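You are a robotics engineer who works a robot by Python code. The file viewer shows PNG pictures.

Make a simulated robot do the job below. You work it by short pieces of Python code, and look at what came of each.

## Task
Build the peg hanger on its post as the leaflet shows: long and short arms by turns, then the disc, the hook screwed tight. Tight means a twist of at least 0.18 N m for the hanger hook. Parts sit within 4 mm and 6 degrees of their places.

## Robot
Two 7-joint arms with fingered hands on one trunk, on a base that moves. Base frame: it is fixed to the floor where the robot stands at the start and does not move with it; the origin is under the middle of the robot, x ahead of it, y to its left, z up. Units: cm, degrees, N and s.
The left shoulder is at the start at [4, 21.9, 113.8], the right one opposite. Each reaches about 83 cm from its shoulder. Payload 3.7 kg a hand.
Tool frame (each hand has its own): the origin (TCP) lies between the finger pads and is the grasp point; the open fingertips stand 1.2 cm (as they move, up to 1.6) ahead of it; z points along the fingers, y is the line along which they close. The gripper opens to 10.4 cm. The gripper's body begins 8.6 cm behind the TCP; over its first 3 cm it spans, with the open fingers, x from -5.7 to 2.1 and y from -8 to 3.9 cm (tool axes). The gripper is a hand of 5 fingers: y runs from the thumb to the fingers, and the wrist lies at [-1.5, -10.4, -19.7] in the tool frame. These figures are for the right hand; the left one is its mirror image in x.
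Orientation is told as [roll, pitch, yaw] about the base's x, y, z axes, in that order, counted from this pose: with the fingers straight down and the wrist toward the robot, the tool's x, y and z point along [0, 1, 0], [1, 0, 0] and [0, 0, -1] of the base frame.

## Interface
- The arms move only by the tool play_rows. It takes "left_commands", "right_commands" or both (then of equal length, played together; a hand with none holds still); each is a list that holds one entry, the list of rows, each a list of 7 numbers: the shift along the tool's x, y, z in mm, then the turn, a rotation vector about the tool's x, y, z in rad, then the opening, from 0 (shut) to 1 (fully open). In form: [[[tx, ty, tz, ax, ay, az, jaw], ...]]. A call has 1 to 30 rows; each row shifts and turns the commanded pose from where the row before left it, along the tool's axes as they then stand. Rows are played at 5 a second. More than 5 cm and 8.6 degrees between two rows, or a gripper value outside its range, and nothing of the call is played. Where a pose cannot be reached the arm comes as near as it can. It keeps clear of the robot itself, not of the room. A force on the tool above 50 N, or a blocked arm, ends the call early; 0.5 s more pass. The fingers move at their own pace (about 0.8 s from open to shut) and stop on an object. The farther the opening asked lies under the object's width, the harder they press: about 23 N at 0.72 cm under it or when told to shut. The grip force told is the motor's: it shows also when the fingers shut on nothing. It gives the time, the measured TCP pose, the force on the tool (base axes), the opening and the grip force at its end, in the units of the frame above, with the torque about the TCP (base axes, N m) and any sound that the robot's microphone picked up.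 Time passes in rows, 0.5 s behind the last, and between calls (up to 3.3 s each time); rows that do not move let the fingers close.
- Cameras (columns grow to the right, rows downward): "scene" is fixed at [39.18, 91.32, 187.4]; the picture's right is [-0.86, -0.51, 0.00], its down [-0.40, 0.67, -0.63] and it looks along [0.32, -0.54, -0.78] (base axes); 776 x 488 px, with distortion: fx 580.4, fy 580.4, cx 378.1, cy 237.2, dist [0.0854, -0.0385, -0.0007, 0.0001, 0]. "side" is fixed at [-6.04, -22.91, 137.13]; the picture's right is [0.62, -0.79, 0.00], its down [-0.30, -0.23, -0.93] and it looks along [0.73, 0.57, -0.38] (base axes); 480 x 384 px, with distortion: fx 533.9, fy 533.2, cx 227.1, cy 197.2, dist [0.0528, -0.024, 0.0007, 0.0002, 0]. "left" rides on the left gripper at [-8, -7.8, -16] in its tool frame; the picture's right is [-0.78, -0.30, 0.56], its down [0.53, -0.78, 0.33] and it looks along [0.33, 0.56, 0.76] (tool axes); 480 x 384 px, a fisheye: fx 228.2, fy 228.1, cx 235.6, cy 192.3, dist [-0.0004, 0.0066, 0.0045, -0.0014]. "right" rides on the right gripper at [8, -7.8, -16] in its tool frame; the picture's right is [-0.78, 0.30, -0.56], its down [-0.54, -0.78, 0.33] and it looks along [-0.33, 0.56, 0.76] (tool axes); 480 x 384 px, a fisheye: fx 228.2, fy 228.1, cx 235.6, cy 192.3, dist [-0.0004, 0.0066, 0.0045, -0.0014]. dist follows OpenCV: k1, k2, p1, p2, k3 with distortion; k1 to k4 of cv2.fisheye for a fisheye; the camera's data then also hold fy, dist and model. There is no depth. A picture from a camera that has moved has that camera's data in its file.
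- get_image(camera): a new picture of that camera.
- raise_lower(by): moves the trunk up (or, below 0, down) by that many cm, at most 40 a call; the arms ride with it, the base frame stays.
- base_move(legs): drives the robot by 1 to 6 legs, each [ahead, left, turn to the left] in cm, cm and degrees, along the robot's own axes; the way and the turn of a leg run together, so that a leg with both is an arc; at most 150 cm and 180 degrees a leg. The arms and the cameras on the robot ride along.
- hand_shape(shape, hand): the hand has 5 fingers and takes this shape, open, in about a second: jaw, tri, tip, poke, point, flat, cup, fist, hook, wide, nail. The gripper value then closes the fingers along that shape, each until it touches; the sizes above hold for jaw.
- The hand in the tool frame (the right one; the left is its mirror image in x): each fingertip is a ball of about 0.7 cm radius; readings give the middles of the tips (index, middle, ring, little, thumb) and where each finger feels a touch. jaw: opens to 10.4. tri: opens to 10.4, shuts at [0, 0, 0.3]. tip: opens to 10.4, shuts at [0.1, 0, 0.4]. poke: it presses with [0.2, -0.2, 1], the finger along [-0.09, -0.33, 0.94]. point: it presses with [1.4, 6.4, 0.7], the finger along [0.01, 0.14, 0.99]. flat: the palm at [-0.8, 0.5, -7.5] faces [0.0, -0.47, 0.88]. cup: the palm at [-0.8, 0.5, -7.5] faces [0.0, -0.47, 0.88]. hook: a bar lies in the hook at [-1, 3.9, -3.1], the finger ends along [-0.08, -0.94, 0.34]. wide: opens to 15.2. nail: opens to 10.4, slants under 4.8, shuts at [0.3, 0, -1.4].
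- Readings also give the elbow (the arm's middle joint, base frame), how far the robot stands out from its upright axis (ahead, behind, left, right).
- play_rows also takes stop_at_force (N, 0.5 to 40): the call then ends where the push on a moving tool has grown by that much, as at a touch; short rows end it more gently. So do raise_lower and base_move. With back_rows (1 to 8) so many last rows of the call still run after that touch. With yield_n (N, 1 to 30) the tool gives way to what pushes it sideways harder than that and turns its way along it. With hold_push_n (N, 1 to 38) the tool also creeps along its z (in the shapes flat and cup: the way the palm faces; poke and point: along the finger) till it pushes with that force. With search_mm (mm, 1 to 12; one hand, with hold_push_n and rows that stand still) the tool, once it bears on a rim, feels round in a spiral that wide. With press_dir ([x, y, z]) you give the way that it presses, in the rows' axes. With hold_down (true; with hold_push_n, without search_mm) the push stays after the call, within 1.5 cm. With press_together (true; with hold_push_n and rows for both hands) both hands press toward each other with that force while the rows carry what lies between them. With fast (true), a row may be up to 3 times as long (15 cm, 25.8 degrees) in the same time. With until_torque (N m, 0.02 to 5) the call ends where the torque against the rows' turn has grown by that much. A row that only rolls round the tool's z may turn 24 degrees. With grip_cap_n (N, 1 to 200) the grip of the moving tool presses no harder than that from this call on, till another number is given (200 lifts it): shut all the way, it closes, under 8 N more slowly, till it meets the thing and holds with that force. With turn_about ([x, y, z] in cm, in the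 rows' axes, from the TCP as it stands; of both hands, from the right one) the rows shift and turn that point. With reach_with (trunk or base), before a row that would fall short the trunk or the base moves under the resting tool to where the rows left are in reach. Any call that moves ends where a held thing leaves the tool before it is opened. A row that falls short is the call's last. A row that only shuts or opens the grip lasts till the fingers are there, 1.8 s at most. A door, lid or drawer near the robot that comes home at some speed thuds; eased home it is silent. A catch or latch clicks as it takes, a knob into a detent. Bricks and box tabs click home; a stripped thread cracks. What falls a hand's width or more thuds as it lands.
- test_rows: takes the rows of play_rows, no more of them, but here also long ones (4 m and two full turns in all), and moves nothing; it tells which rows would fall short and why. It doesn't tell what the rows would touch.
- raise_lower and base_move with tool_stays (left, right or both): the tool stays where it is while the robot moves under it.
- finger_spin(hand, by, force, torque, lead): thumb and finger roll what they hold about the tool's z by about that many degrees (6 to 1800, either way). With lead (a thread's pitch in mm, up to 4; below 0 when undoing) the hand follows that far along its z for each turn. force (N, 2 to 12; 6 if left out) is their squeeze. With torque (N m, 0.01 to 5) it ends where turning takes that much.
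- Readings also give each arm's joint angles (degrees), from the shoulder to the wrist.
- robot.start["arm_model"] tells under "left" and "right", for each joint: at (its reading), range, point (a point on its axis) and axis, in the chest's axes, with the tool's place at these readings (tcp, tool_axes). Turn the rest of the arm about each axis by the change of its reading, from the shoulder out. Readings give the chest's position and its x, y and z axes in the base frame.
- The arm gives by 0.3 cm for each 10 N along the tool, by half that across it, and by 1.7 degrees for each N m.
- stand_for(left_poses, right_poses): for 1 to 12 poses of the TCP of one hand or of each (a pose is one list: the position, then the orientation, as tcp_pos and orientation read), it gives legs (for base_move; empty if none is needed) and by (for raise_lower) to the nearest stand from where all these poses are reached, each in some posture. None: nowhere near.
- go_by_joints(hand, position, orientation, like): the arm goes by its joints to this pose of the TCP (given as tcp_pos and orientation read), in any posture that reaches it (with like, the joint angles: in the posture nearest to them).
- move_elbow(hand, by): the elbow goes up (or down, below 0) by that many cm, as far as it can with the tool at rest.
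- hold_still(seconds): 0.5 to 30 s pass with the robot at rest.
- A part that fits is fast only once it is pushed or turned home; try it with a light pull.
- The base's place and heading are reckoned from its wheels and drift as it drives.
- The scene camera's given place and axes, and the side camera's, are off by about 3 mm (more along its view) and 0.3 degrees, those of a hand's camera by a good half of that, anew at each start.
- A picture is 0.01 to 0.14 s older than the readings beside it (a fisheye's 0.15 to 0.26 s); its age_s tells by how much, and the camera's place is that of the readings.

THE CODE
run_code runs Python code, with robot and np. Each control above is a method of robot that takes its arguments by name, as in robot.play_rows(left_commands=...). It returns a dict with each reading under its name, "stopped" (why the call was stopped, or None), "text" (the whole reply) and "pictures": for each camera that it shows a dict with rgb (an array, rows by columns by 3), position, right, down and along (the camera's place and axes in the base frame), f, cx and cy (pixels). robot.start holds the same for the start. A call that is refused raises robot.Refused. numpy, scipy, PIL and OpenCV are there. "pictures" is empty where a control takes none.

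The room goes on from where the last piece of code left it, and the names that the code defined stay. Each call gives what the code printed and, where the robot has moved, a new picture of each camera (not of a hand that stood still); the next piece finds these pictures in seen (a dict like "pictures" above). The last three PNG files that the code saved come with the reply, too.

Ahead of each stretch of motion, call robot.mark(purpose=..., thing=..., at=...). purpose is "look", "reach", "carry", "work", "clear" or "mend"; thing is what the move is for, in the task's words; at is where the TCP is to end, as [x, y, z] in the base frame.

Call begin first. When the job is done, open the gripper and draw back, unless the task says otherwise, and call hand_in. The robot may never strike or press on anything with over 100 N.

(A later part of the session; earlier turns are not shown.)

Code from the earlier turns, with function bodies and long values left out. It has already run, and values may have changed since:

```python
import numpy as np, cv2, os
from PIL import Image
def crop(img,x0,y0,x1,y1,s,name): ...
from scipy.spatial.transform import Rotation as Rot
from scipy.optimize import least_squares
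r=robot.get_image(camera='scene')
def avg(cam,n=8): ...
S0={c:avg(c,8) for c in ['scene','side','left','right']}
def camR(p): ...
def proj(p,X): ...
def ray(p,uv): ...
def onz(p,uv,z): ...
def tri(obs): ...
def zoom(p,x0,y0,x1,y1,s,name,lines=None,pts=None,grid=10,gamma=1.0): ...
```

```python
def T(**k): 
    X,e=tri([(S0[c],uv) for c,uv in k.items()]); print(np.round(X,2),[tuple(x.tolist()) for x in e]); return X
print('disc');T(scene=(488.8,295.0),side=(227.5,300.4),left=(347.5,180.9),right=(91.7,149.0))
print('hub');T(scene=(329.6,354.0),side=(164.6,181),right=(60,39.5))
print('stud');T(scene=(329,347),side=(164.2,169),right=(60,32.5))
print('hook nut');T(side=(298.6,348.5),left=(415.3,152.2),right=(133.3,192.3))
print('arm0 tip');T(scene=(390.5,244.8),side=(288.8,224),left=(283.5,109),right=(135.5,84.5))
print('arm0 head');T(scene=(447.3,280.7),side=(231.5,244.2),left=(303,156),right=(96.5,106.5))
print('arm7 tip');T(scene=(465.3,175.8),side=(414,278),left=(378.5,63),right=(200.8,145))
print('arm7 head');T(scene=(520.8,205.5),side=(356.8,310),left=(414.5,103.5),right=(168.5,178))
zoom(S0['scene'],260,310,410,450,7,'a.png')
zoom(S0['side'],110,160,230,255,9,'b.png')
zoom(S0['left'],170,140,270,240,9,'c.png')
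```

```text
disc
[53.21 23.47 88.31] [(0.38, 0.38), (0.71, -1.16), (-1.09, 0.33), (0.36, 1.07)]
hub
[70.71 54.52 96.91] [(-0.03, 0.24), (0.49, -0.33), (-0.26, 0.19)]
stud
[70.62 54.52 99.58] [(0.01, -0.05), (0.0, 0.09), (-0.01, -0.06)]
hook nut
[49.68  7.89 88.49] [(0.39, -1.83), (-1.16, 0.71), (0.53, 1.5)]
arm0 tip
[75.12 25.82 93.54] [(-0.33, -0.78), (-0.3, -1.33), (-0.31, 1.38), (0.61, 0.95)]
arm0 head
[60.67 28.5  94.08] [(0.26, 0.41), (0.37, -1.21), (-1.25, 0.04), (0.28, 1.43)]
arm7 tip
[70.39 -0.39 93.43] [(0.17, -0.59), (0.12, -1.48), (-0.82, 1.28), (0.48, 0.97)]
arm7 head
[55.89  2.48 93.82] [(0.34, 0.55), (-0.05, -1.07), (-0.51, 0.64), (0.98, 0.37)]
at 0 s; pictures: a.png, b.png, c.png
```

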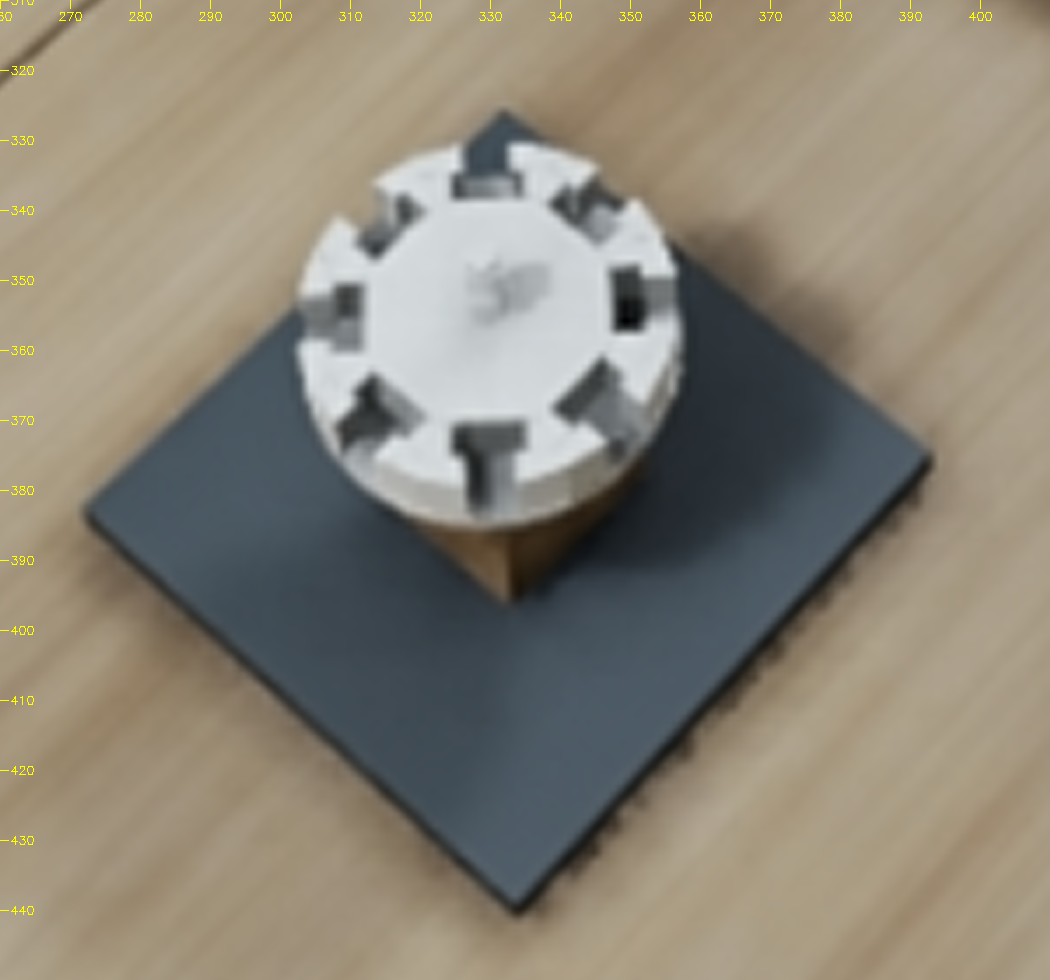

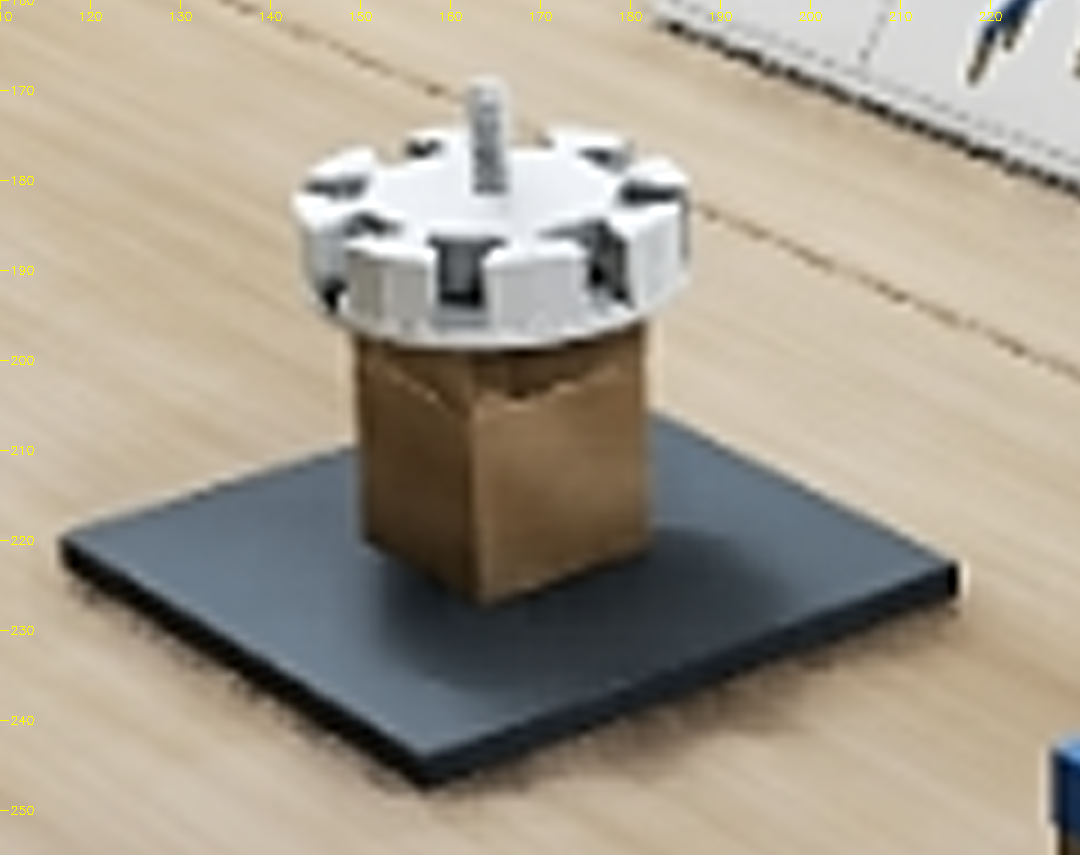

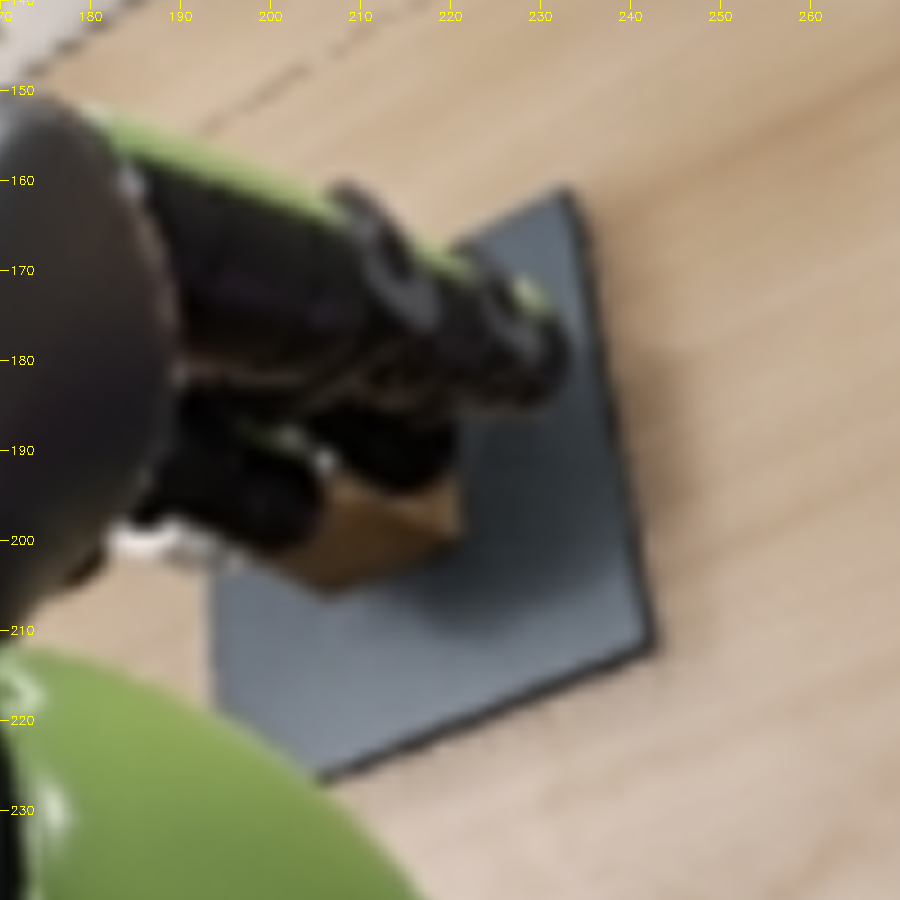

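```python
print('plate');A=T(scene=(393.2,375.2),side=(157,243.8),left=(242,211),right=(50.5,86.5))
B=T(scene=(332,325.7),side=(216.3,222.5),left=(233,160.5),right=(90.5,65.5))
C=T(scene=(334,439),side=(116.7,219.7),right=(28,61))
print(np.degrees(np.arctan2(*(B-A)[1::-1])),np.degrees(np.arctan2(*(C-A)[1::-1])),np.linalg.norm(B-A),np.linalg.norm(C-A))
print('table corner');T(scene=(618,210),right=(189.5,278))
print(onz(S0['scene'],[(618,210),(500,358),(420,455),(395,486)],86))
zoom(S0['scene'],380,190,776,488,3,'a.png',grid=20)
zoom(S0['right'],0,100,260,384,4,'b.png',grid=20)
zoom(S0['left'],220,150,480,384,4,'c.png',grid=20)
```

```text
plate
[61.56 48.23 87.51] [(-0.41, -0.37), (0.7, -0.84), (-0.81, 0.24), (-0.34, 1.31)]
[76.99 45.32 87.51] [(0.1, 0.22), (0.48, -0.86), (-0.53, 0.52), (0.27, 0.68)]
[64.41 63.7  87.53] [(-0.28, 0.35), (0.73, -0.86), (-0.39, 0.68)]
-10.669320413776804 79.58385056637857 15.696652277445379 15.735620134353823
table corner
[ 38.02 -14.64  86.46] [(-0.89, -0.8), (-0.67, 0.75)]
[[ 37.76723893 -14.98420611  86.        ]
 [ 46.00818518  34.01821772  86.        ]
 [ 50.62392452  57.95942765  86.        ]
 [ 51.84551444  64.48129138  86.        ]]
at 0 s; pictures: a.png, b.png, c.png
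```

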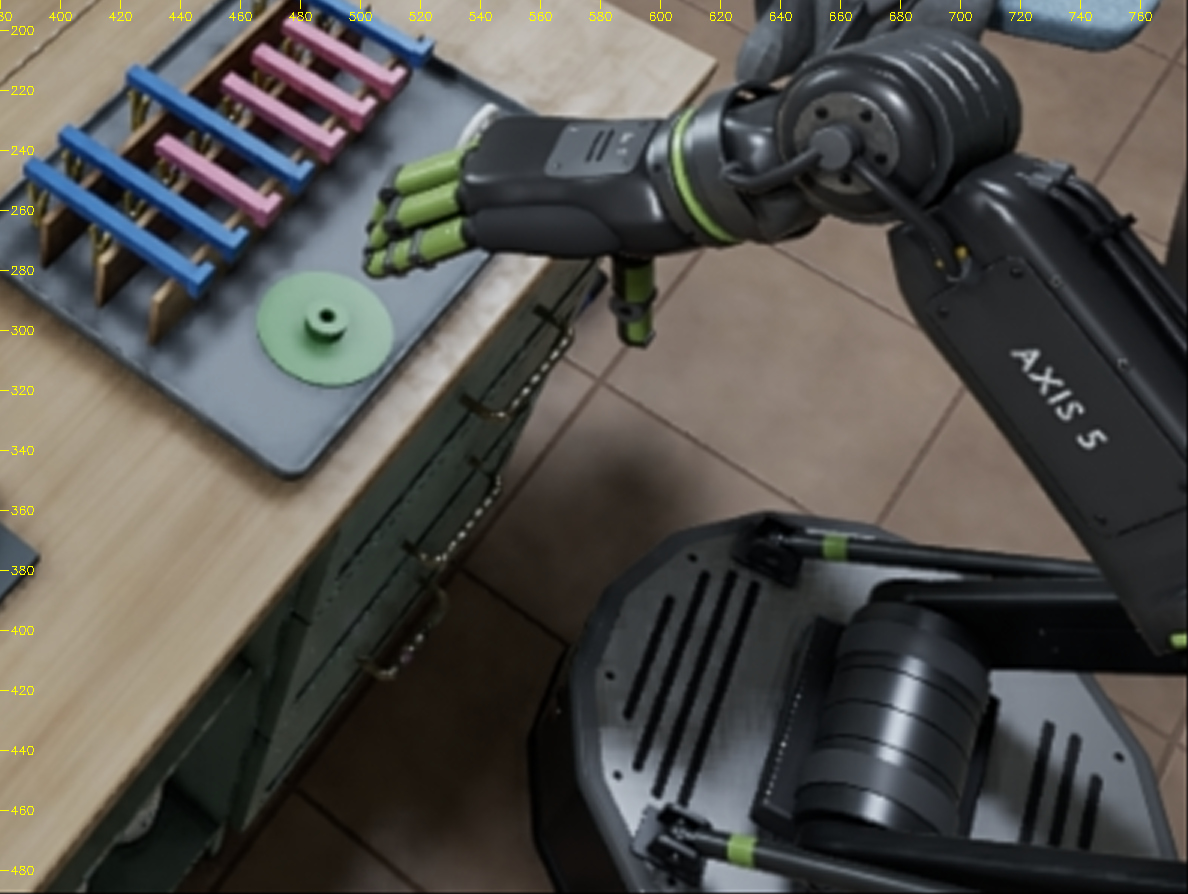

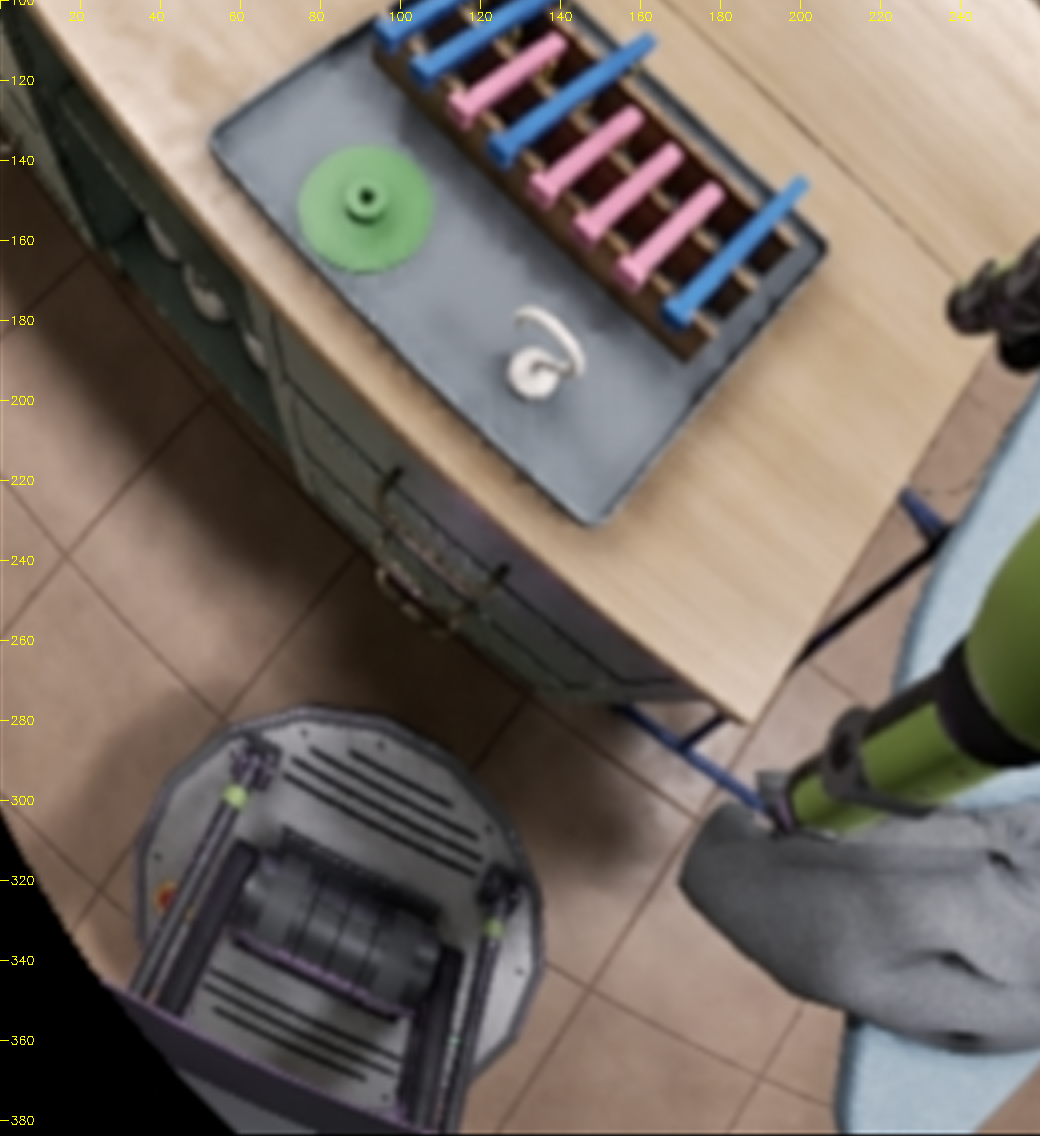

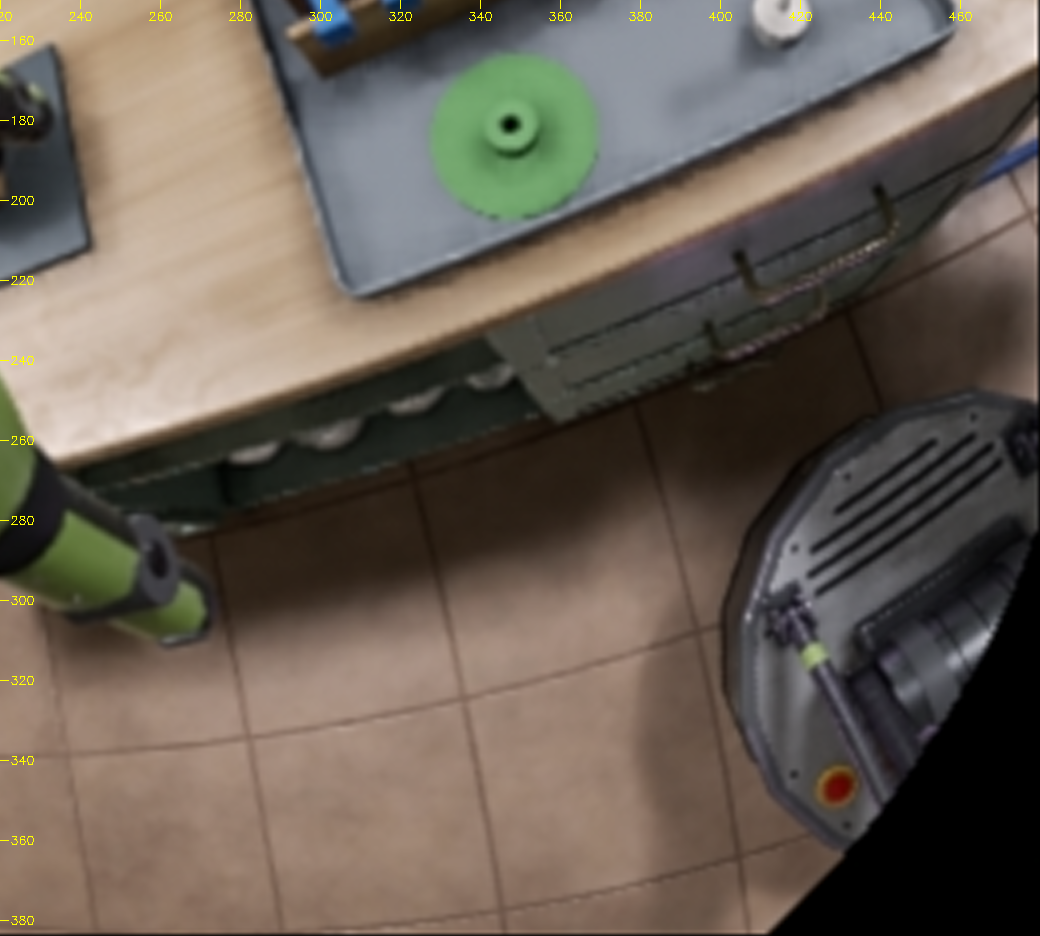

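```python
TY=-10.3
eu=np.array([np.cos(np.radians(TY)),np.sin(np.radians(TY)),0]); ev=np.array([-eu[1],eu[0],0]); ez=np.array([0,0,1.])
def uv(X): return np.array([np.dot(X,eu),np.dot(X,ev),X[2]])
def W(u,v,z): return u*eu+v*ev+z*ez
print('red button');T(left=(429,346.5),right=(42,324.5))
print('handle');h=T(scene=(546,328),left=(411,225),right=(94,226));print(uv(h))
for z in (10,15,20,25): print(z,[np.round(np.linalg.norm(x[:2]),1) for x in onz(S0['scene'],[(556,440),(570,402),(590,380),(632,361)],z)],[np.round(np.linalg.norm(x[:2]),1) for x in onz(S0['right'],[(80,276),(110,284),(135,330),(34,315)],z)])
R0=np.array([[0,1,0],[1,0,0],[0,0,-1.]]).T
def Rof(o): return Rot.from_euler('xyz',o,degrees=True).as_matrix()@R0
def oof(R): return Rot.from_matrix(R@R0.T).as_euler('xyz',degrees=True)
AM=robot.start['arm_model']
def rodr(a,t):
    K=np.array([[0,-a[2],a[1]],[a[2],0,-a[0]],[-a[1],a[0],0]]); return np.eye(3)+np.sin(t)*K+(1-np.cos(t))*K@K
def fk(h,q,full=False):
    m=AM[h]; R=np.eye(3); t=np.zeros(3); pts=[];axs=[]
    for i in range(7):
        a=np.array(m['axis'][i]); a=a/np.linalg.norm(a); p=np.array(m['point'][i])
        pts.append(R@p+t); axs.append(R@a)
        Ri=rodr(a,np.radians(q[i]-m['at'][i])); t=R@(p-Ri@p)+t; R=R@Ri
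    P=R@np.array(m['tcp'])+t; Rt=R@np.array(m['tool_axes']).T
    return (P,Rt,np.array(pts),np.array(axs)) if full else (P,Rt)
def ik(h,P,Rt,q0,it=80):
    lo,hi=np.array(AM[h]['range']).T; q=np.array(q0,float); mid=(lo+hi)/2
    for k in range(it):
        p,R,pts,axs=fk(h,q,True)
        e=np.r_[(P-p)/20,Rot.from_matrix(Rt@R.T).as_rotvec()]
        J=np.r_[np.cross(axs,p-pts).T/20,axs.T]
        x=(q-mid)/((hi-lo)/2); w=1/(1+30*x**8)
        Jw=J*w; Ji=(w[:,None]*J.T)@np.linalg.inv(Jw@J.T+1e-4*np.eye(6))
        dq=Ji@e+((np.eye(7)-Ji@J)@(-0.15*x**5) if k<it-15 else 0)
        n=np.abs(dq).max()
        if n>0.25: dq*=0.25/n
        q=np.clip(q+np.degrees(dq),lo+1,hi-1)
    p,R=fk(h,q); return q,np.linalg.norm(P-p),np.degrees(np.linalg.norm(Rot.from_matrix(Rt@R.T).as_rotvec()))
for h in AM:
    p,R,pts,axs=fk(h,AM[h]['at'],True); print(h,np.linalg.norm(pts[3]-pts[1]),np.linalg.norm(pts[5]-pts[3]))
    for e in (2,10,20,30,45):
        q=list(AM[h]['at']);q[3]=e; pts=fk(h,q,True)[2]; print(e,np.linalg.norm(pts[5]-pts[1]).round(1),end='; ')
    print()
```

```text
red button
[-4.57 19.21 33.13] [(0.01, 0.48), (0.3, -0.28)]
handle
[40.52 13.66 71.83] [(2.38, 0.79), (-1.75, -0.94), (0.67, 0.21)]
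[37.42202338 20.6881771  71.83411441]
10 [np.float64(27.2), np.float64(27.0), np.float64(28.6), np.float64(33.3)] [np.float64(27.0), np.float64(27.5), np.float64(26.7), np.float64(29.5)]
15 [np.float64(28.3), np.float64(26.9), np.float64(27.3), np.float64(30.5)] [np.float64(27.1), np.float64(27.5), np.float64(25.9), np.float64(28.3)]
20 [np.float64(29.5), np.float64(27.1), np.float64(26.4), np.float64(27.9)] [np.float64(27.1), np.float64(27.5), np.float64(25.1), np.float64(27.1)]
25 [np.float64(30.9), np.float64(27.5), np.float64(25.7), np.float64(25.6)] [np.float64(27.1), np.float64(27.5), np.float64(24.4), np.float64(26.0)]
left 31.781329424679516 29.34524322611758
2 61.1; 10 61.1; 20 60.8; 30 60.0; 45 57.9; 
right 31.780794514926775 29.34976320177047
2 61.1; 10 61.1; 20 60.8; 30 60.0; 45 57.9;
at 0 s; pictures: none, as the robot has not moved
```

```python
# hook centreline fit from hand-picked wire points
pts={'side':[(288.6,316.5),(289,309),(291.5,305),(296,304.2),(302,306.5),(307.5,311.5),(311.5,318),(312.8,325),(311.5,331),(308,334.2),(303,334.7)],
     'left':[(408.2,144.5),(409.5,139.5),(413,135),(418,132),(423,130.7),(426.5,132.5),(426.5,136.5),(423.5,141),(419.5,144.5)],
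     'right':[(129.8,180.5),(131,178.2),(134,178),(138,180.5),(142,185),(144.8,190),(144.3,193),(141,192.7),(137.5,191.5)]}
def res(x):
    a=np.radians(np.linspace(0,360,1441)); d=np.array([np.cos(x[3]),np.sin(x[3]),0])
    C=np.array(x[:3])+x[4]*(np.outer(np.cos(a),d)+np.outer(np.sin(a),ez)); out=[]
    for c,L in pts.items():
        q=proj(S0[c],C)+{'side':[-.3,1.4],'left':[.9,-.7],'right':[-.5,-1.2]}[c]
        out+= [np.min(np.linalg.norm(q-np.array(u),axis=1)) for u in L]
    return np.r_[out,(x[0]-49.68)*3,(x[1]-7.89)*3]
s=least_squares(res,[49.7,7.9,93.5,np.radians(80),2.5],diff_step=1e-3); print(s.x[:3],np.degrees(s.x[3]),s.x[4],np.round(s.fun,1))
def chest(u0,V,hd,z):
    return W(u0,V,z),Rot.from_euler('z',TY+hd,degrees=True).as_matrix()
def reach(h,P,yaw,st,q0=None):
    c,Rc=chest(*st); Pl=Rc.T@(P-c); Rl=Rc.T@Rof([0,0,yaw])
    wr=Pl+Rl@np.array([1.5 if h=='left' else -1.5,-10.4,-19.7]); sh=np.array([3.92,21.8 if h=='left' else -22,0])
    return np.linalg.norm(wr-sh)
HUB=np.array([70.7,54.5,96.9])
for st in [(8,46,0,118),(9,46,0,118),(9,46,10,118),(9,44,10,118),(9,48,-10,118),(9,42,20,118)]:
    L=[reach('left',W(58,38.9-3.78*i,93.5),TY-90,st) for i in range(5)]
    Rr=[reach('right',W(58,38.9-3.78*i,93.5),TY+90,st) for i in (5,6,7)]
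    def sl(t): return HUB+6.4*np.array([np.cos(np.radians(t)),np.sin(np.radians(t)),0])
    Lp=[reach('left',sl(TY+t),TY+t-90,st) for t in (0,45,90,135,180)]
    Rp=[reach('right',sl(TY+t),TY+t+90,st) for t in (0,-45,-90,-135,-180)]
    print(st,np.round(L,1),np.round(Rr,1),np.round(Lp,1),np.round(Rp,1))
```

```text
[49.69793074  7.87514126 93.34108522] 78.23586462600787 2.278934246166394 [ 0.3  0.1  0.1  0.6  0.6  0.3  0.1  0.1  0.4  0.4  0.2  0.6  0.2  0.9
  0.8  0.7  0.1  0.   0.3  0.5  0.1  0.3  0.3  0.4  0.3  0.5  0.5  0.2
  0.5  0.1 -0. ]
(8, 46, 0, 118) [51.3 52.8 54.5 56.4 58.5] [49.9 51.2 52.6] [56.5 47.5 38.1 35.1 41.8] [64.3 54.7 50.9 56.2 66.1]
(9, 46, 0, 118) [50.3 51.9 53.6 55.5 57.6] [49.  50.2 51.7] [55.5 46.6 37.1 34.1 40.8] [63.4 53.8 50.1 55.6 65.5]
(9, 46, 10, 118) [54.  55.5 57.1 59.  61. ] [45.8 47.2 48.8] [59.3 50.2 40.8 38.  44.6] [59.7 50.1 46.8 52.6 62.5]
(9, 44, 10, 118) [53.4 54.7 56.2 58.  59.9] [45.1 46.4 47.9] [59.6 50.7 41.2 37.9 44.1] [60.7 51.3 48.2 54.2 64.2]
(9, 48, -10, 118) [47.3 49.  50.9 53.  55.3] [53.2 54.4 55.9] [51.7 42.7 33.2 30.6 37.6] [66.  56.3 52.  56.8 66.7]
(9, 42, 20, 118) [56.4 57.5 58.8 60.3 62. ] [41.7 43.  44.6] [63.8 55.  45.4 41.7 47.4] [58.  48.7 46.1 52.6 62.6]
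at 0 s; pictures: none, as the robot has not moved
```

```python
def ikw(h,P,yaw,st,q0):
    c,Rc=chest(*st); return ik(h,Rc.T@(P-c),Rc.T@Rof([0,0,yaw]),q0)
def sl(t,r=6.4,dz=-0.8): return HUB+r*np.array([np.cos(np.radians(t)),np.sin(np.radians(t)),0])+dz*ez
def track(h,st,q,P0,y0,P1,y1,n=8):
    for s in np.linspace(0,1,n+1)[1:]:
        q,e,a=ikw(h,P0+(P1-P0)*s,y0+(y1-y0)*s,st,q)
    return q,e,a
np.set_printoptions(suppress=True,linewidth=160)
for z in (114,121):
    st=(9,46,0,z); print(st)
    for h,pairs in (('left',[(0,0),(1,90),(3,180),(2,45),(4,135)]),('right',[(7,-90),(5,-45),(6,-135)])):
        q=np.array(AM[h]['at']); c,Rc=chest(*st); P=c+Rc@np.array(AM[h]['tcp']); y=TY; sg=-90 if h=='left' else 90
        for i,t in pairs:
            P1=W(58,38.9-3.78*i,93.5); q,e,a=track(h,st,q,P,y,P1,TY+sg); print(h,'pick',i,np.round(q),round(e,2),round(a,1),np.round(fk(h,q,True)[2][3]))
            P=sl(TY+t); y=TY+t+sg; q,e,a=track(h,st,q,P1,TY+sg,P,y); print(h,'slot',t,np.round(q),round(e,2),round(a,1),np.round(fk(h,q,True)[2][3]))
```

```text
(9, 46, 0, 114)
left pick 0 [-65. 146.  63.  86. 137. -38. -44.] 17.0 19.8 [29. 38. 11.]
left slot 0 [-65. 146.  45.  58. 163. -68. -88.] 4.69 5.3 [29. 38. 10.]
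left pick 1 [-65. 146.  65.  86. 134. -37. -39.] 20.74 23.6 [29. 38. 11.]
left slot 90 [-44. 131.  32. 113.  72. -41.  69.] 0.0 0.0 [20. 45. 15.]
left pick 3 [-65. 146.  68.  85. 127. -34. -28.] 28.36 31.1 [29. 38. 11.]
left slot 180 [ -65.  146.   64.  104.   94. -106.  159.] 3.37 6.0 [29. 38. 11.]
left pick 2 [-65. 146.  66.  85. 130. -36. -34.] 24.54 27.4 [29. 38. 11.]
left slot 45 [-56. 133.  39.  88. 135. -35. -31.] 0.0 0.0 [24. 44. 12.]
left pick 4 [-65. 146.  69.  85. 123. -33. -23.] 32.22 34.8 [29. 38. 11.]
left slot 135 [-52. 139.  47. 120.  73. -79. 121.] 0.0 0.0 [24. 41. 14.]
right pick 7 [  63.   42.  -32.   60.  -90.  105. -171.] 5.74 85.5 [ 26. -42.  -9.]
right slot -90 [ 101.   -7. -100.   77. -114.   79.  -91.] 0.0 0.0 [ 35. -16.   6.]
right pick 5 [  59.   39.  -32.   74.  -90.  101. -171.] 4.86 72.3 [ 27. -41. -12.]
right slot -45 [  98.   -3. -100.   64.  -94.   50. -153.] 0.0 0.0 [ 35. -18.   4.]
right pick 6 [  60.   40.  -31.   68.  -90.  104. -171.] 5.27 78.3 [ 26. -42. -11.]
right slot -135 [  96.  -22.  -94.   57. -113.  109.  -58.] 3.26 3.4 [32. -8.  3.]
(9, 46, 0, 121)
left pick 0 [-65. 146.  56.  88. 141. -29. -51.] 20.49 23.0 [29. 38. 11.]
left slot 0 [-65. 146.  43.  60. 163. -61. -93.] 10.04 10.6 [29. 38. 10.]
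left pick 1 [-65. 146.  58.  88. 137. -27. -44.] 24.02 26.6 [29. 38. 11.]
left slot 90 [-52. 135.  27. 112.  55. -34.  85.] 0.0 0.0 [23. 44. 13.]
left pick 3 [-65. 146.  61.  87. 126. -25. -30.] 31.28 33.6 [29. 38. 11.]
left slot 180 [-65. 146.  55. 104.  91. -95. 163.] 6.16 10.7 [29. 38. 11.]
left pick 2 [-65. 146.  60.  87. 132. -26. -37.] 27.62 30.1 [29. 38. 11.]
left slot 45 [-63. 136.  35.  88. 141. -25. -39.] 0.0 0.0 [26. 43.  9.]
left pick 4 [-65. 146.  63.  87. 121. -24. -23.] 34.98 37.0 [29. 38. 11.]
left slot 135 [-60. 143.  41. 119.  64. -74. 130.] 0.0 0.0 [27. 40. 12.]
right pick 7 [  59.   41.  -37.   55.  -90.   98. -171.] 6.26 93.3 [ 26. -42. -11.]
right slot -90 [  93.   -8. -104.   76. -122.   76.  -87.] 0.0 0.0 [ 35. -16.   1.]
right pick 5 [  55.   39.  -38.   70.  -90.   93. -171.] 5.34 79.3 [ 26. -41. -13.]
right slot -45 [  93.   -4. -106.   63.  -98.   43. -150.] 0.0 0.0 [ 35. -18.   1.]
right pick 6 [  56.   40.  -36.   64.  -90.   96. -171.] 5.76 85.7 [ 26. -42. -13.]
right slot -135 [  84.  -22.  -93.   56. -125.  108.  -57.] 3.59 3.5 [32. -8. -3.]
at 0 s; pictures: none, as the robot has not moved
```

```python
import time
def ik0(h,P,Rt,q0,it=60):
    lo,hi=np.array(AM[h]['range']).T; q=np.array(q0,float)
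    for k in range(it):
        p,R,pts,axs=fk(h,q,True)
        e=np.r_[(P-p)/20,Rot.from_matrix(Rt@R.T).as_rotvec()]
        if np.linalg.norm(e)<1e-4: break
        J=np.r_[np.cross(axs,p-pts).T/20,axs.T]
        dq=J.T@np.linalg.solve(J@J.T+1e-4*np.eye(6),e); n=np.abs(dq).max()
        if n>0.5: dq*=0.5/n
        q=q+np.degrees(dq)
    q=(q+180)%360-180
    return q,np.linalg.norm(e)<1e-3 and np.all(q>lo) and np.all(q<hi)
rng=np.random.default_rng(0)
def sols(h,P,yaw,st,n=120):
    c,Rc=chest(*st); lo,hi=np.array(AM[h]['range']).T; out=[]
    for i in range(n):
        q,ok=ik0(h,Rc.T@(P-c),Rc.T@Rof([0,0,yaw]),rng.uniform(lo,hi))
        if ok: out.append(q)
    return np.array(out)
st=(9,46,0,118)
t=time.time()
for h,P,y in (('left',W(58,38.9,93.5),TY-90),('left',sl(TY+180),TY+90),('right',W(58,12.4,93.5),TY+90),('right',sl(TY-135),TY-45)):
    Q=sols(h,P,y,st,70); print(h,y,len(Q))
    E=np.array([fk(h,q,True)[2][3] for q in Q])
    for i in np.lexsort((E[:,2],np.sign(Q[:,5])))[::max(1,len(Q)//14)]: print('  ',np.round(Q[i]),np.round(E[i]))
print(time.time()-t)
```

```text
left -100.3 23
   [  45.  -17.  -14.   77.   34. -106.  -53.] [ 27.  12. -20.]
   [  45.  -18.  -12.   77.   32. -107.  -55.] [ 27.  12. -20.]
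   [ 57.   4. -45.  77.  67. -87. -37.] [ 31.  23. -16.]
   [ 63.   9. -55.  77.  76. -79. -35.] [ 33.  25. -13.]
   [ 86.  15. -93.  77. 108. -53. -36.] [35. 28. -2.]
   [  95.   14. -108.   77.  123.  -45.  -41.] [35. 27.  2.]
   [  96.   13. -109.   77.  125.  -44.  -42.] [35. 27.  3.]
   [  98.   13. -112.   77.  128.  -42.  -44.] [35. 27.  4.]
   [  99.   12. -114.   77.  132.  -41.  -45.] [35. 27.  4.]
   [ 105.    9. -124.   77.  146.  -36.  -54.] [35. 25.  7.]
   [  46.  -16.  -15.   77. -144.  106.  127.] [ 27.  13. -20.]
   [  49.   -7.  -27.   77. -130.   98.  135.] [ 29.  17. -19.]
   [  53.   -0.  -37.   77. -120.   92.  140.] [ 30.  20. -18.]
   [  54.    1.  -39.   77. -118.   91.  141.] [ 31.  21. -17.]
   [  57.    4.  -44.   77. -113.   87.  142.] [ 31.  22. -16.]
   [  65.   10.  -60.   77. -100.   76.  146.] [ 33.  26. -12.]
   [ 70.  12. -67.  77. -94.  71. 146.] [ 34.  27. -10.]
   [ 70.  12. -67.  77. -94.  70. 147.] [ 34.  27. -10.]
   [ 78.  15. -81.  77. -83.  61. 146.] [34. 28. -6.]
   [  98.   13. -112.   77.  -51.   42.  136.] [35. 27.  4.]
   [  98.   12. -112.   77.  -50.   42.  136.] [35. 27.  4.]
   [ 106.    8. -125.   77.  -31.   36.  124.] [35. 25.  8.]
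   [ 115.   -1. -144.   77.    7.   33.   99.] [33. 20. 12.]
left 79.7 3
   [  97.   31. -104.  104.   82. -114.  160.] [32. 36.  3.]
   [ 121.   19. -135.  104.  101.  -88.  159.] [31. 31. 15.]
   [  99.   31. -106.  104.  -97.  112.  -20.] [32. 36.  4.]
right 79.7 23
   [  50.   47.  -27.   72.   92. -102.  -75.] [ 22. -45. -13.]
   [ 71.  58. -68.  72. 115. -84. -80.] [ 21. -48.  -5.]
   [ 77.  59. -78.  72. 120. -81. -81.] [ 21. -48.  -4.]
   [  98.   58. -112.   72.  137.  -72.  -89.] [ 22. -48.   2.]
   [  46.   38.  -11.   72. -101.  112.  104.] [ 23. -41. -16.]
   [ 47.  40. -15.  72. -98. 109. 104.] [ 23. -42. -15.]
   [ 48.  42. -18.  72. -96. 108. 104.] [ 23. -43. -15.]
   [ 49.  44. -21.  72. -93. 105. 105.] [ 23. -44. -14.]
   [ 54.  51. -37.  72. -82.  97. 104.] [ 22. -46. -11.]
   [ 55.  52. -40.  72. -80.  96. 104.] [ 22. -46. -10.]
   [ 56.  52. -40.  72. -80.  96. 104.] [ 22. -46. -10.]
   [ 70.  58. -67.  72. -66.  85. 101.] [ 21. -48.  -6.]
   [ 88.  59. -97.  72. -51.  76.  95.] [ 22. -48.  -1.]
   [ 90.  -9.  99.  72. 105. 114.  29.] [ 36. -19.  -0.]
   [  90.   59. -100.   72.  -50.   75.   95.] [ 22. -48.  -0.]
   [ 92.  -8. 103.  72. 101. 111.  29.] [ 36. -19.   1.]
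   [  99.   58. -115.   72.  -42.   71.   91.] [ 22. -48.   2.]
   [ 98.  -7. 112.  72.  93. 105.  28.] [ 35. -20.   4.]
   [ 108.   55. -130.   72.  -32.   68.   85.] [ 23. -47.   5.]
   [ 114.   51. -143.   72.  -22.   65.   80.] [ 24. -46.   7.]
   [-65. 130.  34.  72. -20.  65.  78.] [ 24. -46.   8.]
   [-59. 139.  16.  72.  -1.  63.  67.] [ 26. -43.  11.]
   [114.   6. 144.  72.  63.  83.  33.] [ 33. -27.  11.]
right -55.3 0
Traceback (most recent call last):
  File "code10", line 27, in <module>
    for i in np.lexsort((E[:,2],np.sign(Q[:,5])))[::max(1,len(Q)//14)]: print('  ',np.round(Q[i]),np.round(E[i]))
                         ~^^^^^
IndexError: too many indices for array: array is 1-dimensional, but 2 were indexed
at 0 s; pictures: none, as the robot has not moved
```

```python
def un(a): return a/np.linalg.norm(a,axis=-1,keepdims=True)
def rodv(a,t):
    a=np.asarray(a,float); t=np.asarray(t,float)
    K=np.array([[0,-a[2],a[1]],[a[2],0,-a[0]],[-a[1],a[0],0]]); return np.eye(3)+np.sin(t)[...,None,None]*K+(1-np.cos(t))[...,None,None]*(K@K)
GEO={}
for h in AM:
    p,R,pts,axs=fk(h,np.zeros(7),True)
    def inter(I):
        A=np.zeros((3,3));b=np.zeros(3)
        for i in I: M=np.eye(3)-np.outer(axs[i],axs[i]); A+=M; b+=M@pts[i]
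        return np.linalg.solve(A,b)
    Sx=inter([0,1,2]); Wx=inter([4,5,6]); GEO[h]=dict(S=Sx,W=Wx,E=pts[3],ax=axs,R=R,wt=R.T@(Wx-p))
    print(h,np.round(Sx,2),np.round(Wx,2),np.round(pts[3],2),np.round(GEO[h]['wt'],2));print(np.round(axs,3))
    e=np.radians(np.linspace(16,144,257)); d=np.linalg.norm(pts[3]+rodv(axs[3],e)@(Wx-pts[3])-Sx,axis=1); GEO[h]['e']=e; GEO[h]['d']=d
def dav(R,a1,a2,a3):
    # R = rot(a1,t1) rot(a2,t2) rot(a3,t3); a2 perp to a1 and a3 ; returns two branches
    a1=un(a1); a2=un(a2-a1*(a1@a2)); a3=un(a3-a2*(a2@a3)); n=np.cross(a2,a1)
    lam=np.arctan2(a3@n,a3@a1); R2=R@rodv(a2,np.array(lam)); B=np.array([n*1,a2,a1]) # x,y,z
    M=B@R2@B.T; out=[]
    for sg in (1,-1):
        b=sg*np.arccos(np.clip(M[:,2,2],-1,1)); a=np.arctan2(sg*M[:,1,2],sg*M[:,0,2]); c=np.arctan2(sg*M[:,2,1],-sg*M[:,2,0])
        out.append(np.stack([a,b-lam,c],1))
    return out
PS=np.radians(np.arange(0,360,4.))
def aik(h,P,Rt):
    g=GEO[h]; ax=g['ax']; w=P+Rt@g['wt']-g['S']; d=np.linalg.norm(w)
    if d>g['d'][0] or d<g['d'][-1]: return None
    e=np.interp(-d,-g['d'],g['e']); R4=rodv(ax[3],np.array(e)); w0=un(g['E']+R4@(g['W']-g['E'])-g['S']); e0=g['E']-g['S']; e0=un(e0-w0*(e0@w0))
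    wn=w/d; dn=un(-ez+wn*wn[2]); sd=np.cross(wn,dn)*(1 if h=='left' else -1)
    e1=np.cos(PS)[:,None]*dn+np.sin(PS)[:,None]*sd
    A=np.stack([np.tile(wn,(len(PS),1)),e1,np.cross(wn,e1)],2); Rs=A@np.array([w0,e0,np.cross(w0,e0)])
    Rw=np.transpose(Rs@R4,(0,2,1))@Rt@g['R'].T; Q=[]
    for s in dav(Rs,*ax[:3]):
        for t in dav(Rw,*ax[4:]):
            Q.append(np.c_[s,np.full(len(PS),e),t])
    Q=(np.degrees(np.array(Q))+180)%360-180; lo,hi=np.array(AM[h]['range']).T
    return Q,np.minimum(Q-lo,hi-Q)[:,:,[0,1,2,4,5,6]].min(2),d
for h in AM:
    P,R=fk(h,AM[h]['at']); Q,m,d=aik(h,P,R); i=np.unravel_index(np.abs(Q-AM[h]['at']).sum(2).argmin(),m.shape); print(i,np.degrees(PS[i[1]]),np.round(Q[i],1),AM[h]['at'])
```

```text
left [ 3.92 21.74  0.09] [  3.96  21.83 -60.9 ] [  5.94  21.79 -31.63] [  1.5  -10.45 -19.72]
[[ 0.    -1.    -0.001]
 [ 1.    -0.     0.001]
 [-0.001 -0.002  1.   ]
 [-0.    -1.    -0.002]
 [-0.001 -0.001  1.   ]
 [-0.    -1.    -0.001]
 [-0.001 -0.001  1.   ]]
right [  3.92 -22.09   0.03] [  3.98 -21.99 -60.97] [  5.95 -22.04 -31.69] [ -1.5  -10.44 -19.73]
[[ 0.    -1.    -0.001]
 [-1.     0.    -0.001]
 [ 0.001  0.002 -1.   ]
 [ 0.    -1.    -0.002]
 [ 0.001  0.002 -1.   ]
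 [ 0.    -1.    -0.002]
 [ 0.001  0.002 -1.   ]]
(np.int64(1), np.int64(24)) 96.00000000000001 [ -2.8 115.4  29.6 108.8 104.8 -72.   31.2] [-4.29, 114.33, 32.04, 108.83, 103.81, -73.34, 31.58]
(np.int64(2), np.int64(32)) 128.0 [ 150.5   21.5  -95.3   98.8  -67.8   90.1 -103.6] [150.39, 21.45, -95.17, 98.78, -67.95, 90.24, -103.5]
at 0 s; pictures: none, as the robot has not moved
```

```python
def Rg(h,theta,tilt=0):
    # hand orientation for an arm pointing along theta; tilt>0: wrist leans toward the arm's outer end
    R=Rof([0,0,theta+(-90 if h=='left' else 90)]); n=np.array([-np.sin(np.radians(theta)),np.cos(np.radians(theta)),0])
    return rodr(n,np.radians(tilt))@R
def marg(h,P,R,st,show=False):
    c,Rc=chest(*st); r=aik(h,Rc.T@(P-c),Rc.T@R)
    if r is None: return np.full(4,-99.)
    Q,m,d=r; ok=(PS<np.radians(150))|(PS>np.radians(340))
    return np.array([m[b][ok].max() for b in range(4)])
def report(st,tl=0,tr=0):
    print(st,tl,tr)
    for h,picks,slots,t in (('left',(0,4),(0,45,90,135,180),tl),('right',(5,7),(0,-45,-90,-135,-180),tr)):
        M=[marg(h,W(58,38.9-3.78*i,93.5),Rg(h,TY,t),st) for i in picks]+[marg(h,sl(TY+a),Rg(h,TY+a,t),st) for a in slots]
        print(h,picks,slots);print(np.round(np.array(M).T))
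report((9,46,0,114));report((9,46,0,123));report((9,48,0,123),0,10);report((10,48,8,123),0,10)
```

```text
(9, 46, 0, 114) 0 0
left (0, 4) (0, 45, 90, 135, 180)
[[ -19. -119.   -3.   11.   19.    9.   -4.]
 [ -19. -119.   -3.   11.   19.    9.   -4.]
 [  35.   10.   40.   16.   47.   25.   18.]
 [  38.   10.   36.   58.   48.   25.   15.]]
right (5, 7) (0, -45, -90, -135, -180)
[[  10.   10.  -99. -120. -114. -105.  -99.]
 [   6.    5.  -99. -120. -114. -105.  -99.]
 [  44.   38.  -99.   19.   17.   -2.  -99.]
 [  40.   34.  -99.   21.   17.   -2.  -99.]]
(9, 46, 0, 123) 0 0
left (0, 4) (0, 45, 90, 135, 180)
[[ -22. -121.   -9.    5.   11.    3.   -9.]
 [ -22. -121.  -11.    3.   11.    3.   -9.]
 [  35.    8.   46.   23.   35.   28.   20.]
 [  37.    8.   41.   64.   54.   28.    9.]]
right (5, 7) (0, -45, -90, -135, -180)
[[   1.   -1.  -99. -124. -119. -110.  -99.]
 [  -4.   -4.  -99. -124. -119. -110.  -99.]
 [  50.   44.  -99.   20.   16.   -3.  -99.]
 [  45.   40.  -99.   20.   16.   -3.  -99.]]
(9, 48, 0, 123) 0 10
left (0, 4) (0, 45, 90, 135, 180)
[[ -24. -120.  -10.    3.    9.   -0.  -11.]
 [ -24. -120.  -11.    3.    9.   -0.  -11.]
 [  33.    3.   46.   22.   34.   26.   20.]
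 [  34.    3.   43.   64.   53.   26.    8.]]
right (5, 7) (0, -45, -90, -135, -180)
[[  -6.  -10.  -99.  -31.  -30. -115.  -99.]
 [  -8.  -11.  -99.  -31.  -30. -115.  -99.]
 [  40.   33.  -99.   12.   26.    7.  -99.]
 [  36.   30.  -99.   26.   26.    7.  -99.]]
(10, 48, 8, 123) 0 10
left (0, 4) (0, 45, 90, 135, 180)
[[-34. -99. -17.  -3.   2.  -6. -18.]
 [-34. -99. -17.  -3.   2.  -6. -18.]
 [ 23. -99.  43.  23.  36.  28.  22.]
 [ 23. -99.  40.  63.  54.  28.  12.]]
right (5, 7) (0, -45, -90, -135, -180)
[[   4.    1.  -99.  -20.  -22. -120. -108.]
 [  -1.   -2.  -99.  -20.  -22. -120. -108.]
 [  42.   36.  -99.   28.   34.   14.  -10.]
 [  38.   33.  -99.   39.   36.   14.  -10.]]
at 0 s; pictures: none, as the robot has not moved
```

```python
def pose(P,R): return [float(x) for x in P]+[float(x) for x in oof(R)]
def m3(h,P,R,st): return marg(h,P,R,st)[3]
best=[]
for V in (44,46,48,50,52):
  for hd in (-5,0,5,10):
    for z in (114,120):
        st=(9.5,V,hd,z); row=[]
        for h,i,a,ts in (('left',4,45,(0,-10)),('left',3,0,(0,)),('left',0,180,(0,)),('right',6,-135,(0,10)),('right',5,-45,(0,)),('right',7,-90,(0,))):
            row.append(max(min(m3(h,W(58,38.9-3.78*i,zz),Rg(h,TY,t),st) for zz in (93.5,101)) if False else min(m3(h,W(58,38.9-3.78*i,93.5),Rg(h,TY,t),st),m3(h,sl(TY+a),Rg(h,TY+a,t),st)) for t in ts))
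        best.append((min(row),st,np.round(row)))
for b in sorted(best,key=lambda b:-b[0])[:12]: print(b)
LP=[pose(W(58,38.9-3.78*i,93.5),Rg('left',TY,0)) for i in (0,4)]+[pose(sl(TY+a),Rg('left',TY+a,0)) for a in (0,45,90,135,180)]
RP=[pose(W(58,38.9-3.78*i,93.5),Rg('right',TY,0)) for i in (5,7)]+[pose(sl(TY+a),Rg('right',TY+a,10 if a==-135 else 0)) for a in (-45,-90,-135)]
r=robot.stand_for(left_poses=LP,right_poses=RP); print(r)
```

```text
(np.float64(9.199520430223174), (9.5, 52, -5, 114), array([ 9., 14., 10.,  9., 25., 22.]))
(np.float64(7.409520768080995), (9.5, 48, 0, 120), array([10., 14.,  9.,  7., 25., 20.]))
(np.float64(7.29641070292746), (9.5, 46, 5, 114), array([ 7., 11., 18.,  9., 28., 23.]))
(np.float64(7.272636406611269), (9.5, 48, 0, 114), array([11., 15., 13.,  7., 25., 20.]))
(np.float64(6.730599212767515), (9.5, 46, 5, 120), array([ 7., 10., 13.,  9., 28., 23.]))
(np.float64(6.066792249986236), (9.5, 50, 0, 114), array([ 6., 10., 13., 11., 28., 24.]))
(np.float64(5.666169428905732), (9.5, 52, -5, 120), array([ 9., 14.,  6.,  9., 25., 22.]))
(np.float64(5.652100194644078), (9.5, 50, -5, 120), array([13., 18.,  6.,  6., 21., 18.]))
(np.float64(5.643464793617881), (9.5, 50, -5, 114), array([14., 19., 10.,  6., 21., 18.]))
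(np.float64(5.474876284663424), (9.5, 44, 5, 114), array([11., 15., 18.,  5., 25., 19.]))
(np.float64(5.414068119827391), (9.5, 44, 5, 120), array([11., 14., 14.,  5., 25., 19.]))
(np.float64(5.401028785683991), (9.5, 50, 0, 120), array([ 5., 10.,  9., 11., 28., 24.]))
{'stopped': None, 'text': 'legs: [[22.5, 45.0, 0.0], [0.0, 0.0, -15.0]]\nby: 0.0', 'legs': [[22.5, 45.0, 0.0], [0.0, 0.0, -15.0]], 'by': 0.0, 'pictures': {}}
at 0 s; pictures: scene, side
```

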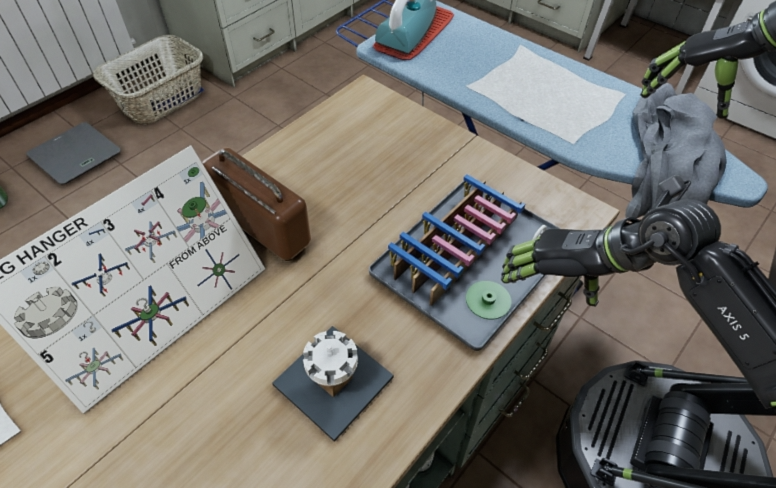

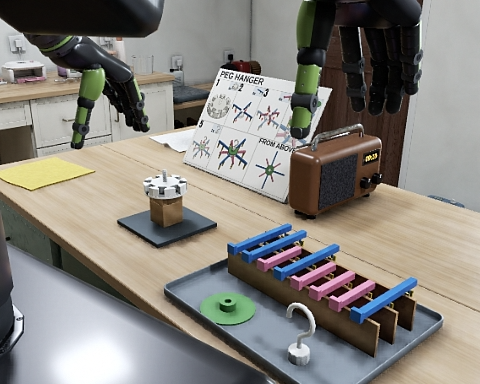

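```python
def emu(P,R,st):
    c,Rc=chest(*st); return pose(Rc.T@(P-c)+np.array([0,0,113.8]),Rc.T@R)
for st in [(10,49,0,113.8),(10,50,-2,113.8)]:
    print(st)
    for h,i,a,t in (('left',4,45,0),('left',4,45,-10),('left',2,135,0),('left',3,0,0),('left',1,90,0),('left',0,180,0),('right',6,-135,0),('right',6,-135,10),('right',6,-135,15),('right',5,-45,0),('right',7,-90,0)):
        out=[]
        for P,R in ((W(58,38.9-3.78*i,93.5),Rg(h,TY,t)),(W(58,38.9-3.78*i,101),Rg(h,TY,t)),(sl(TY+a),Rg(h,TY+a,t)),(sl(TY+a,dz=4),Rg(h,TY+a,t))):
            r=robot.stand_for(**{h+'_poses':[emu(P,R,st)]}); out.append((r['legs'],r['by'],round(m3(h,P,R,st))))
        print(h,i,a,t,out)
```

```text
(10, 49, 0, 113.8)
left 4 45 0 [([[7.5, -7.5, 0.0]], 0.0, 4), ([[7.5, -7.5, 0.0]], 0.0, 3), ([], 0.0, 59), ([], 0.0, 55)]
left 4 45 -10 [([[7.5, -7.5, 0.0]], 0.0, 9), ([[7.5, -7.5, 0.0]], 0.0, 8), ([], 0.0, 59), ([], 0.0, 55)]
left 2 135 0 [([[7.5, 0.0, 0.0]], 0.0, 21), ([[7.5, 0.0, 0.0]], 0.0, 20), ([], 0.0, 24), ([], 0.0, 26)]
left 3 0 0 [([[7.5, -7.5, 0.0]], 0.0, 13), ([[7.5, -7.5, 0.0]], 0.0, 13), ([[7.5, 0.0, 0.0]], 0.0, 38), ([[7.5, 0.0, 0.0]], 0.0, 35)]
left 1 90 0 [([[0.0, -7.5, 0.0]], 0.0, 28), ([[7.5, 0.0, 0.0]], 0.0, 27), ([], 0.0, 45), ([], 0.0, 44)]
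left 0 180 0 [([[0.0, -7.5, 0.0]], 0.0, 34), ([[0.0, -7.5, 0.0]], 0.0, 34), ([], 0.0, 13), ([], 0.0, 16)]
right 6 -135 0 [([[7.5, 0.0, 0.0]], 0.0, 36), ([[7.5, 0.0, 0.0]], 0.0, 30), ([[0.0, 7.5, 0.0]], 0.0, 4), ([[0.0, 7.5, 0.0]], 0.0, 4)]
right 6 -135 10 [([[7.5, 0.0, 0.0]], 0.0, 28), ([[7.5, 0.0, 0.0]], 0.0, 23), ([], 0.0, 9), ([], 0.0, 9)]
right 6 -135 15 [([[7.5, 0.0, 0.0]], 0.0, 24), ([[7.5, 0.0, 0.0]], 0.0, 19), ([], 0.0, 11), ([], 0.0, 11)]
right 5 -45 0 [([], 0.0, 38), ([], 0.0, 33), ([[7.5, 0.0, 0.0]], 0.0, 27), ([[0.0, 7.5, 0.0]], 0.0, 27)]
right 7 -90 0 [([[7.5, 0.0, 0.0]], 0.0, 33), ([[7.5, 0.0, 0.0]], 0.0, 27), ([], 0.0, 22), ([], 0.0, 22)]
(10, 50, -2, 113.8)
left 4 45 0 [([[7.5, -7.5, 0.0]], 0.0, 5), ([[7.5, -7.5, 0.0]], 0.0, 4), ([], 0.0, 59), ([], 0.0, 55)]
left 4 45 -10 [([[7.5, -7.5, 0.0]], 0.0, 10), ([[7.5, -7.5, 0.0]], 0.0, 9), ([], 0.0, 59), ([], 0.0, 55)]
left 2 135 0 [([[7.5, 0.0, 0.0]], 0.0, 22), ([[7.5, 0.0, 0.0]], 0.0, 22), ([], 0.0, 23), ([], 0.0, 25)]
left 3 0 0 [([[7.5, -7.5, 0.0]], 0.0, 14), ([[7.5, -7.5, 0.0]], 0.0, 14), ([[7.5, 0.0, 0.0]], 0.0, 40), ([[7.5, 0.0, 0.0]], 0.0, 36)]
left 1 90 0 [([[7.5, 0.0, 0.0]], 0.0, 29), ([[7.5, 0.0, 0.0]], 0.0, 29), ([], 0.0, 44), ([], 0.0, 43)]
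left 0 180 0 [([[0.0, -7.5, 0.0]], 0.0, 36), ([[7.5, 0.0, 0.0]], 0.0, 35), ([], 0.0, 11), ([], 0.0, 15)]
right 6 -135 0 [([[0.0, -7.5, 0.0]], 0.0, 34), ([[7.5, 0.0, 0.0]], 0.0, 28), ([[7.5, 0.0, 0.0]], 0.0, 4), ([[0.0, 7.5, 0.0]], 0.0, 4)]
right 6 -135 10 [([[7.5, 0.0, 0.0]], 0.0, 27), ([[7.5, 0.0, 0.0]], 0.0, 21), ([], 0.0, 9), ([], 0.0, 9)]
right 6 -135 15 [([[7.5, 0.0, 0.0]], 0.0, 22), ([[7.5, -7.5, 0.0]], 0.0, 17), ([], 0.0, 11), ([], 0.0, 11)]
right 5 -45 0 [([[7.5, 0.0, 0.0]], 0.0, 37), ([[0.0, -7.5, 0.0]], 0.0, 32), ([[0.0, 7.5, 0.0]], 0.0, 26), ([[0.0, 7.5, 0.0]], 0.0, 26)]
right 7 -90 0 [([[7.5, 0.0, 0.0]], 0.0, 32), ([[7.5, 0.0, 0.0]], 0.0, 26), ([], 0.0, 22), ([], 0.0, 22)]
at 0 s; pictures: scene, side
```

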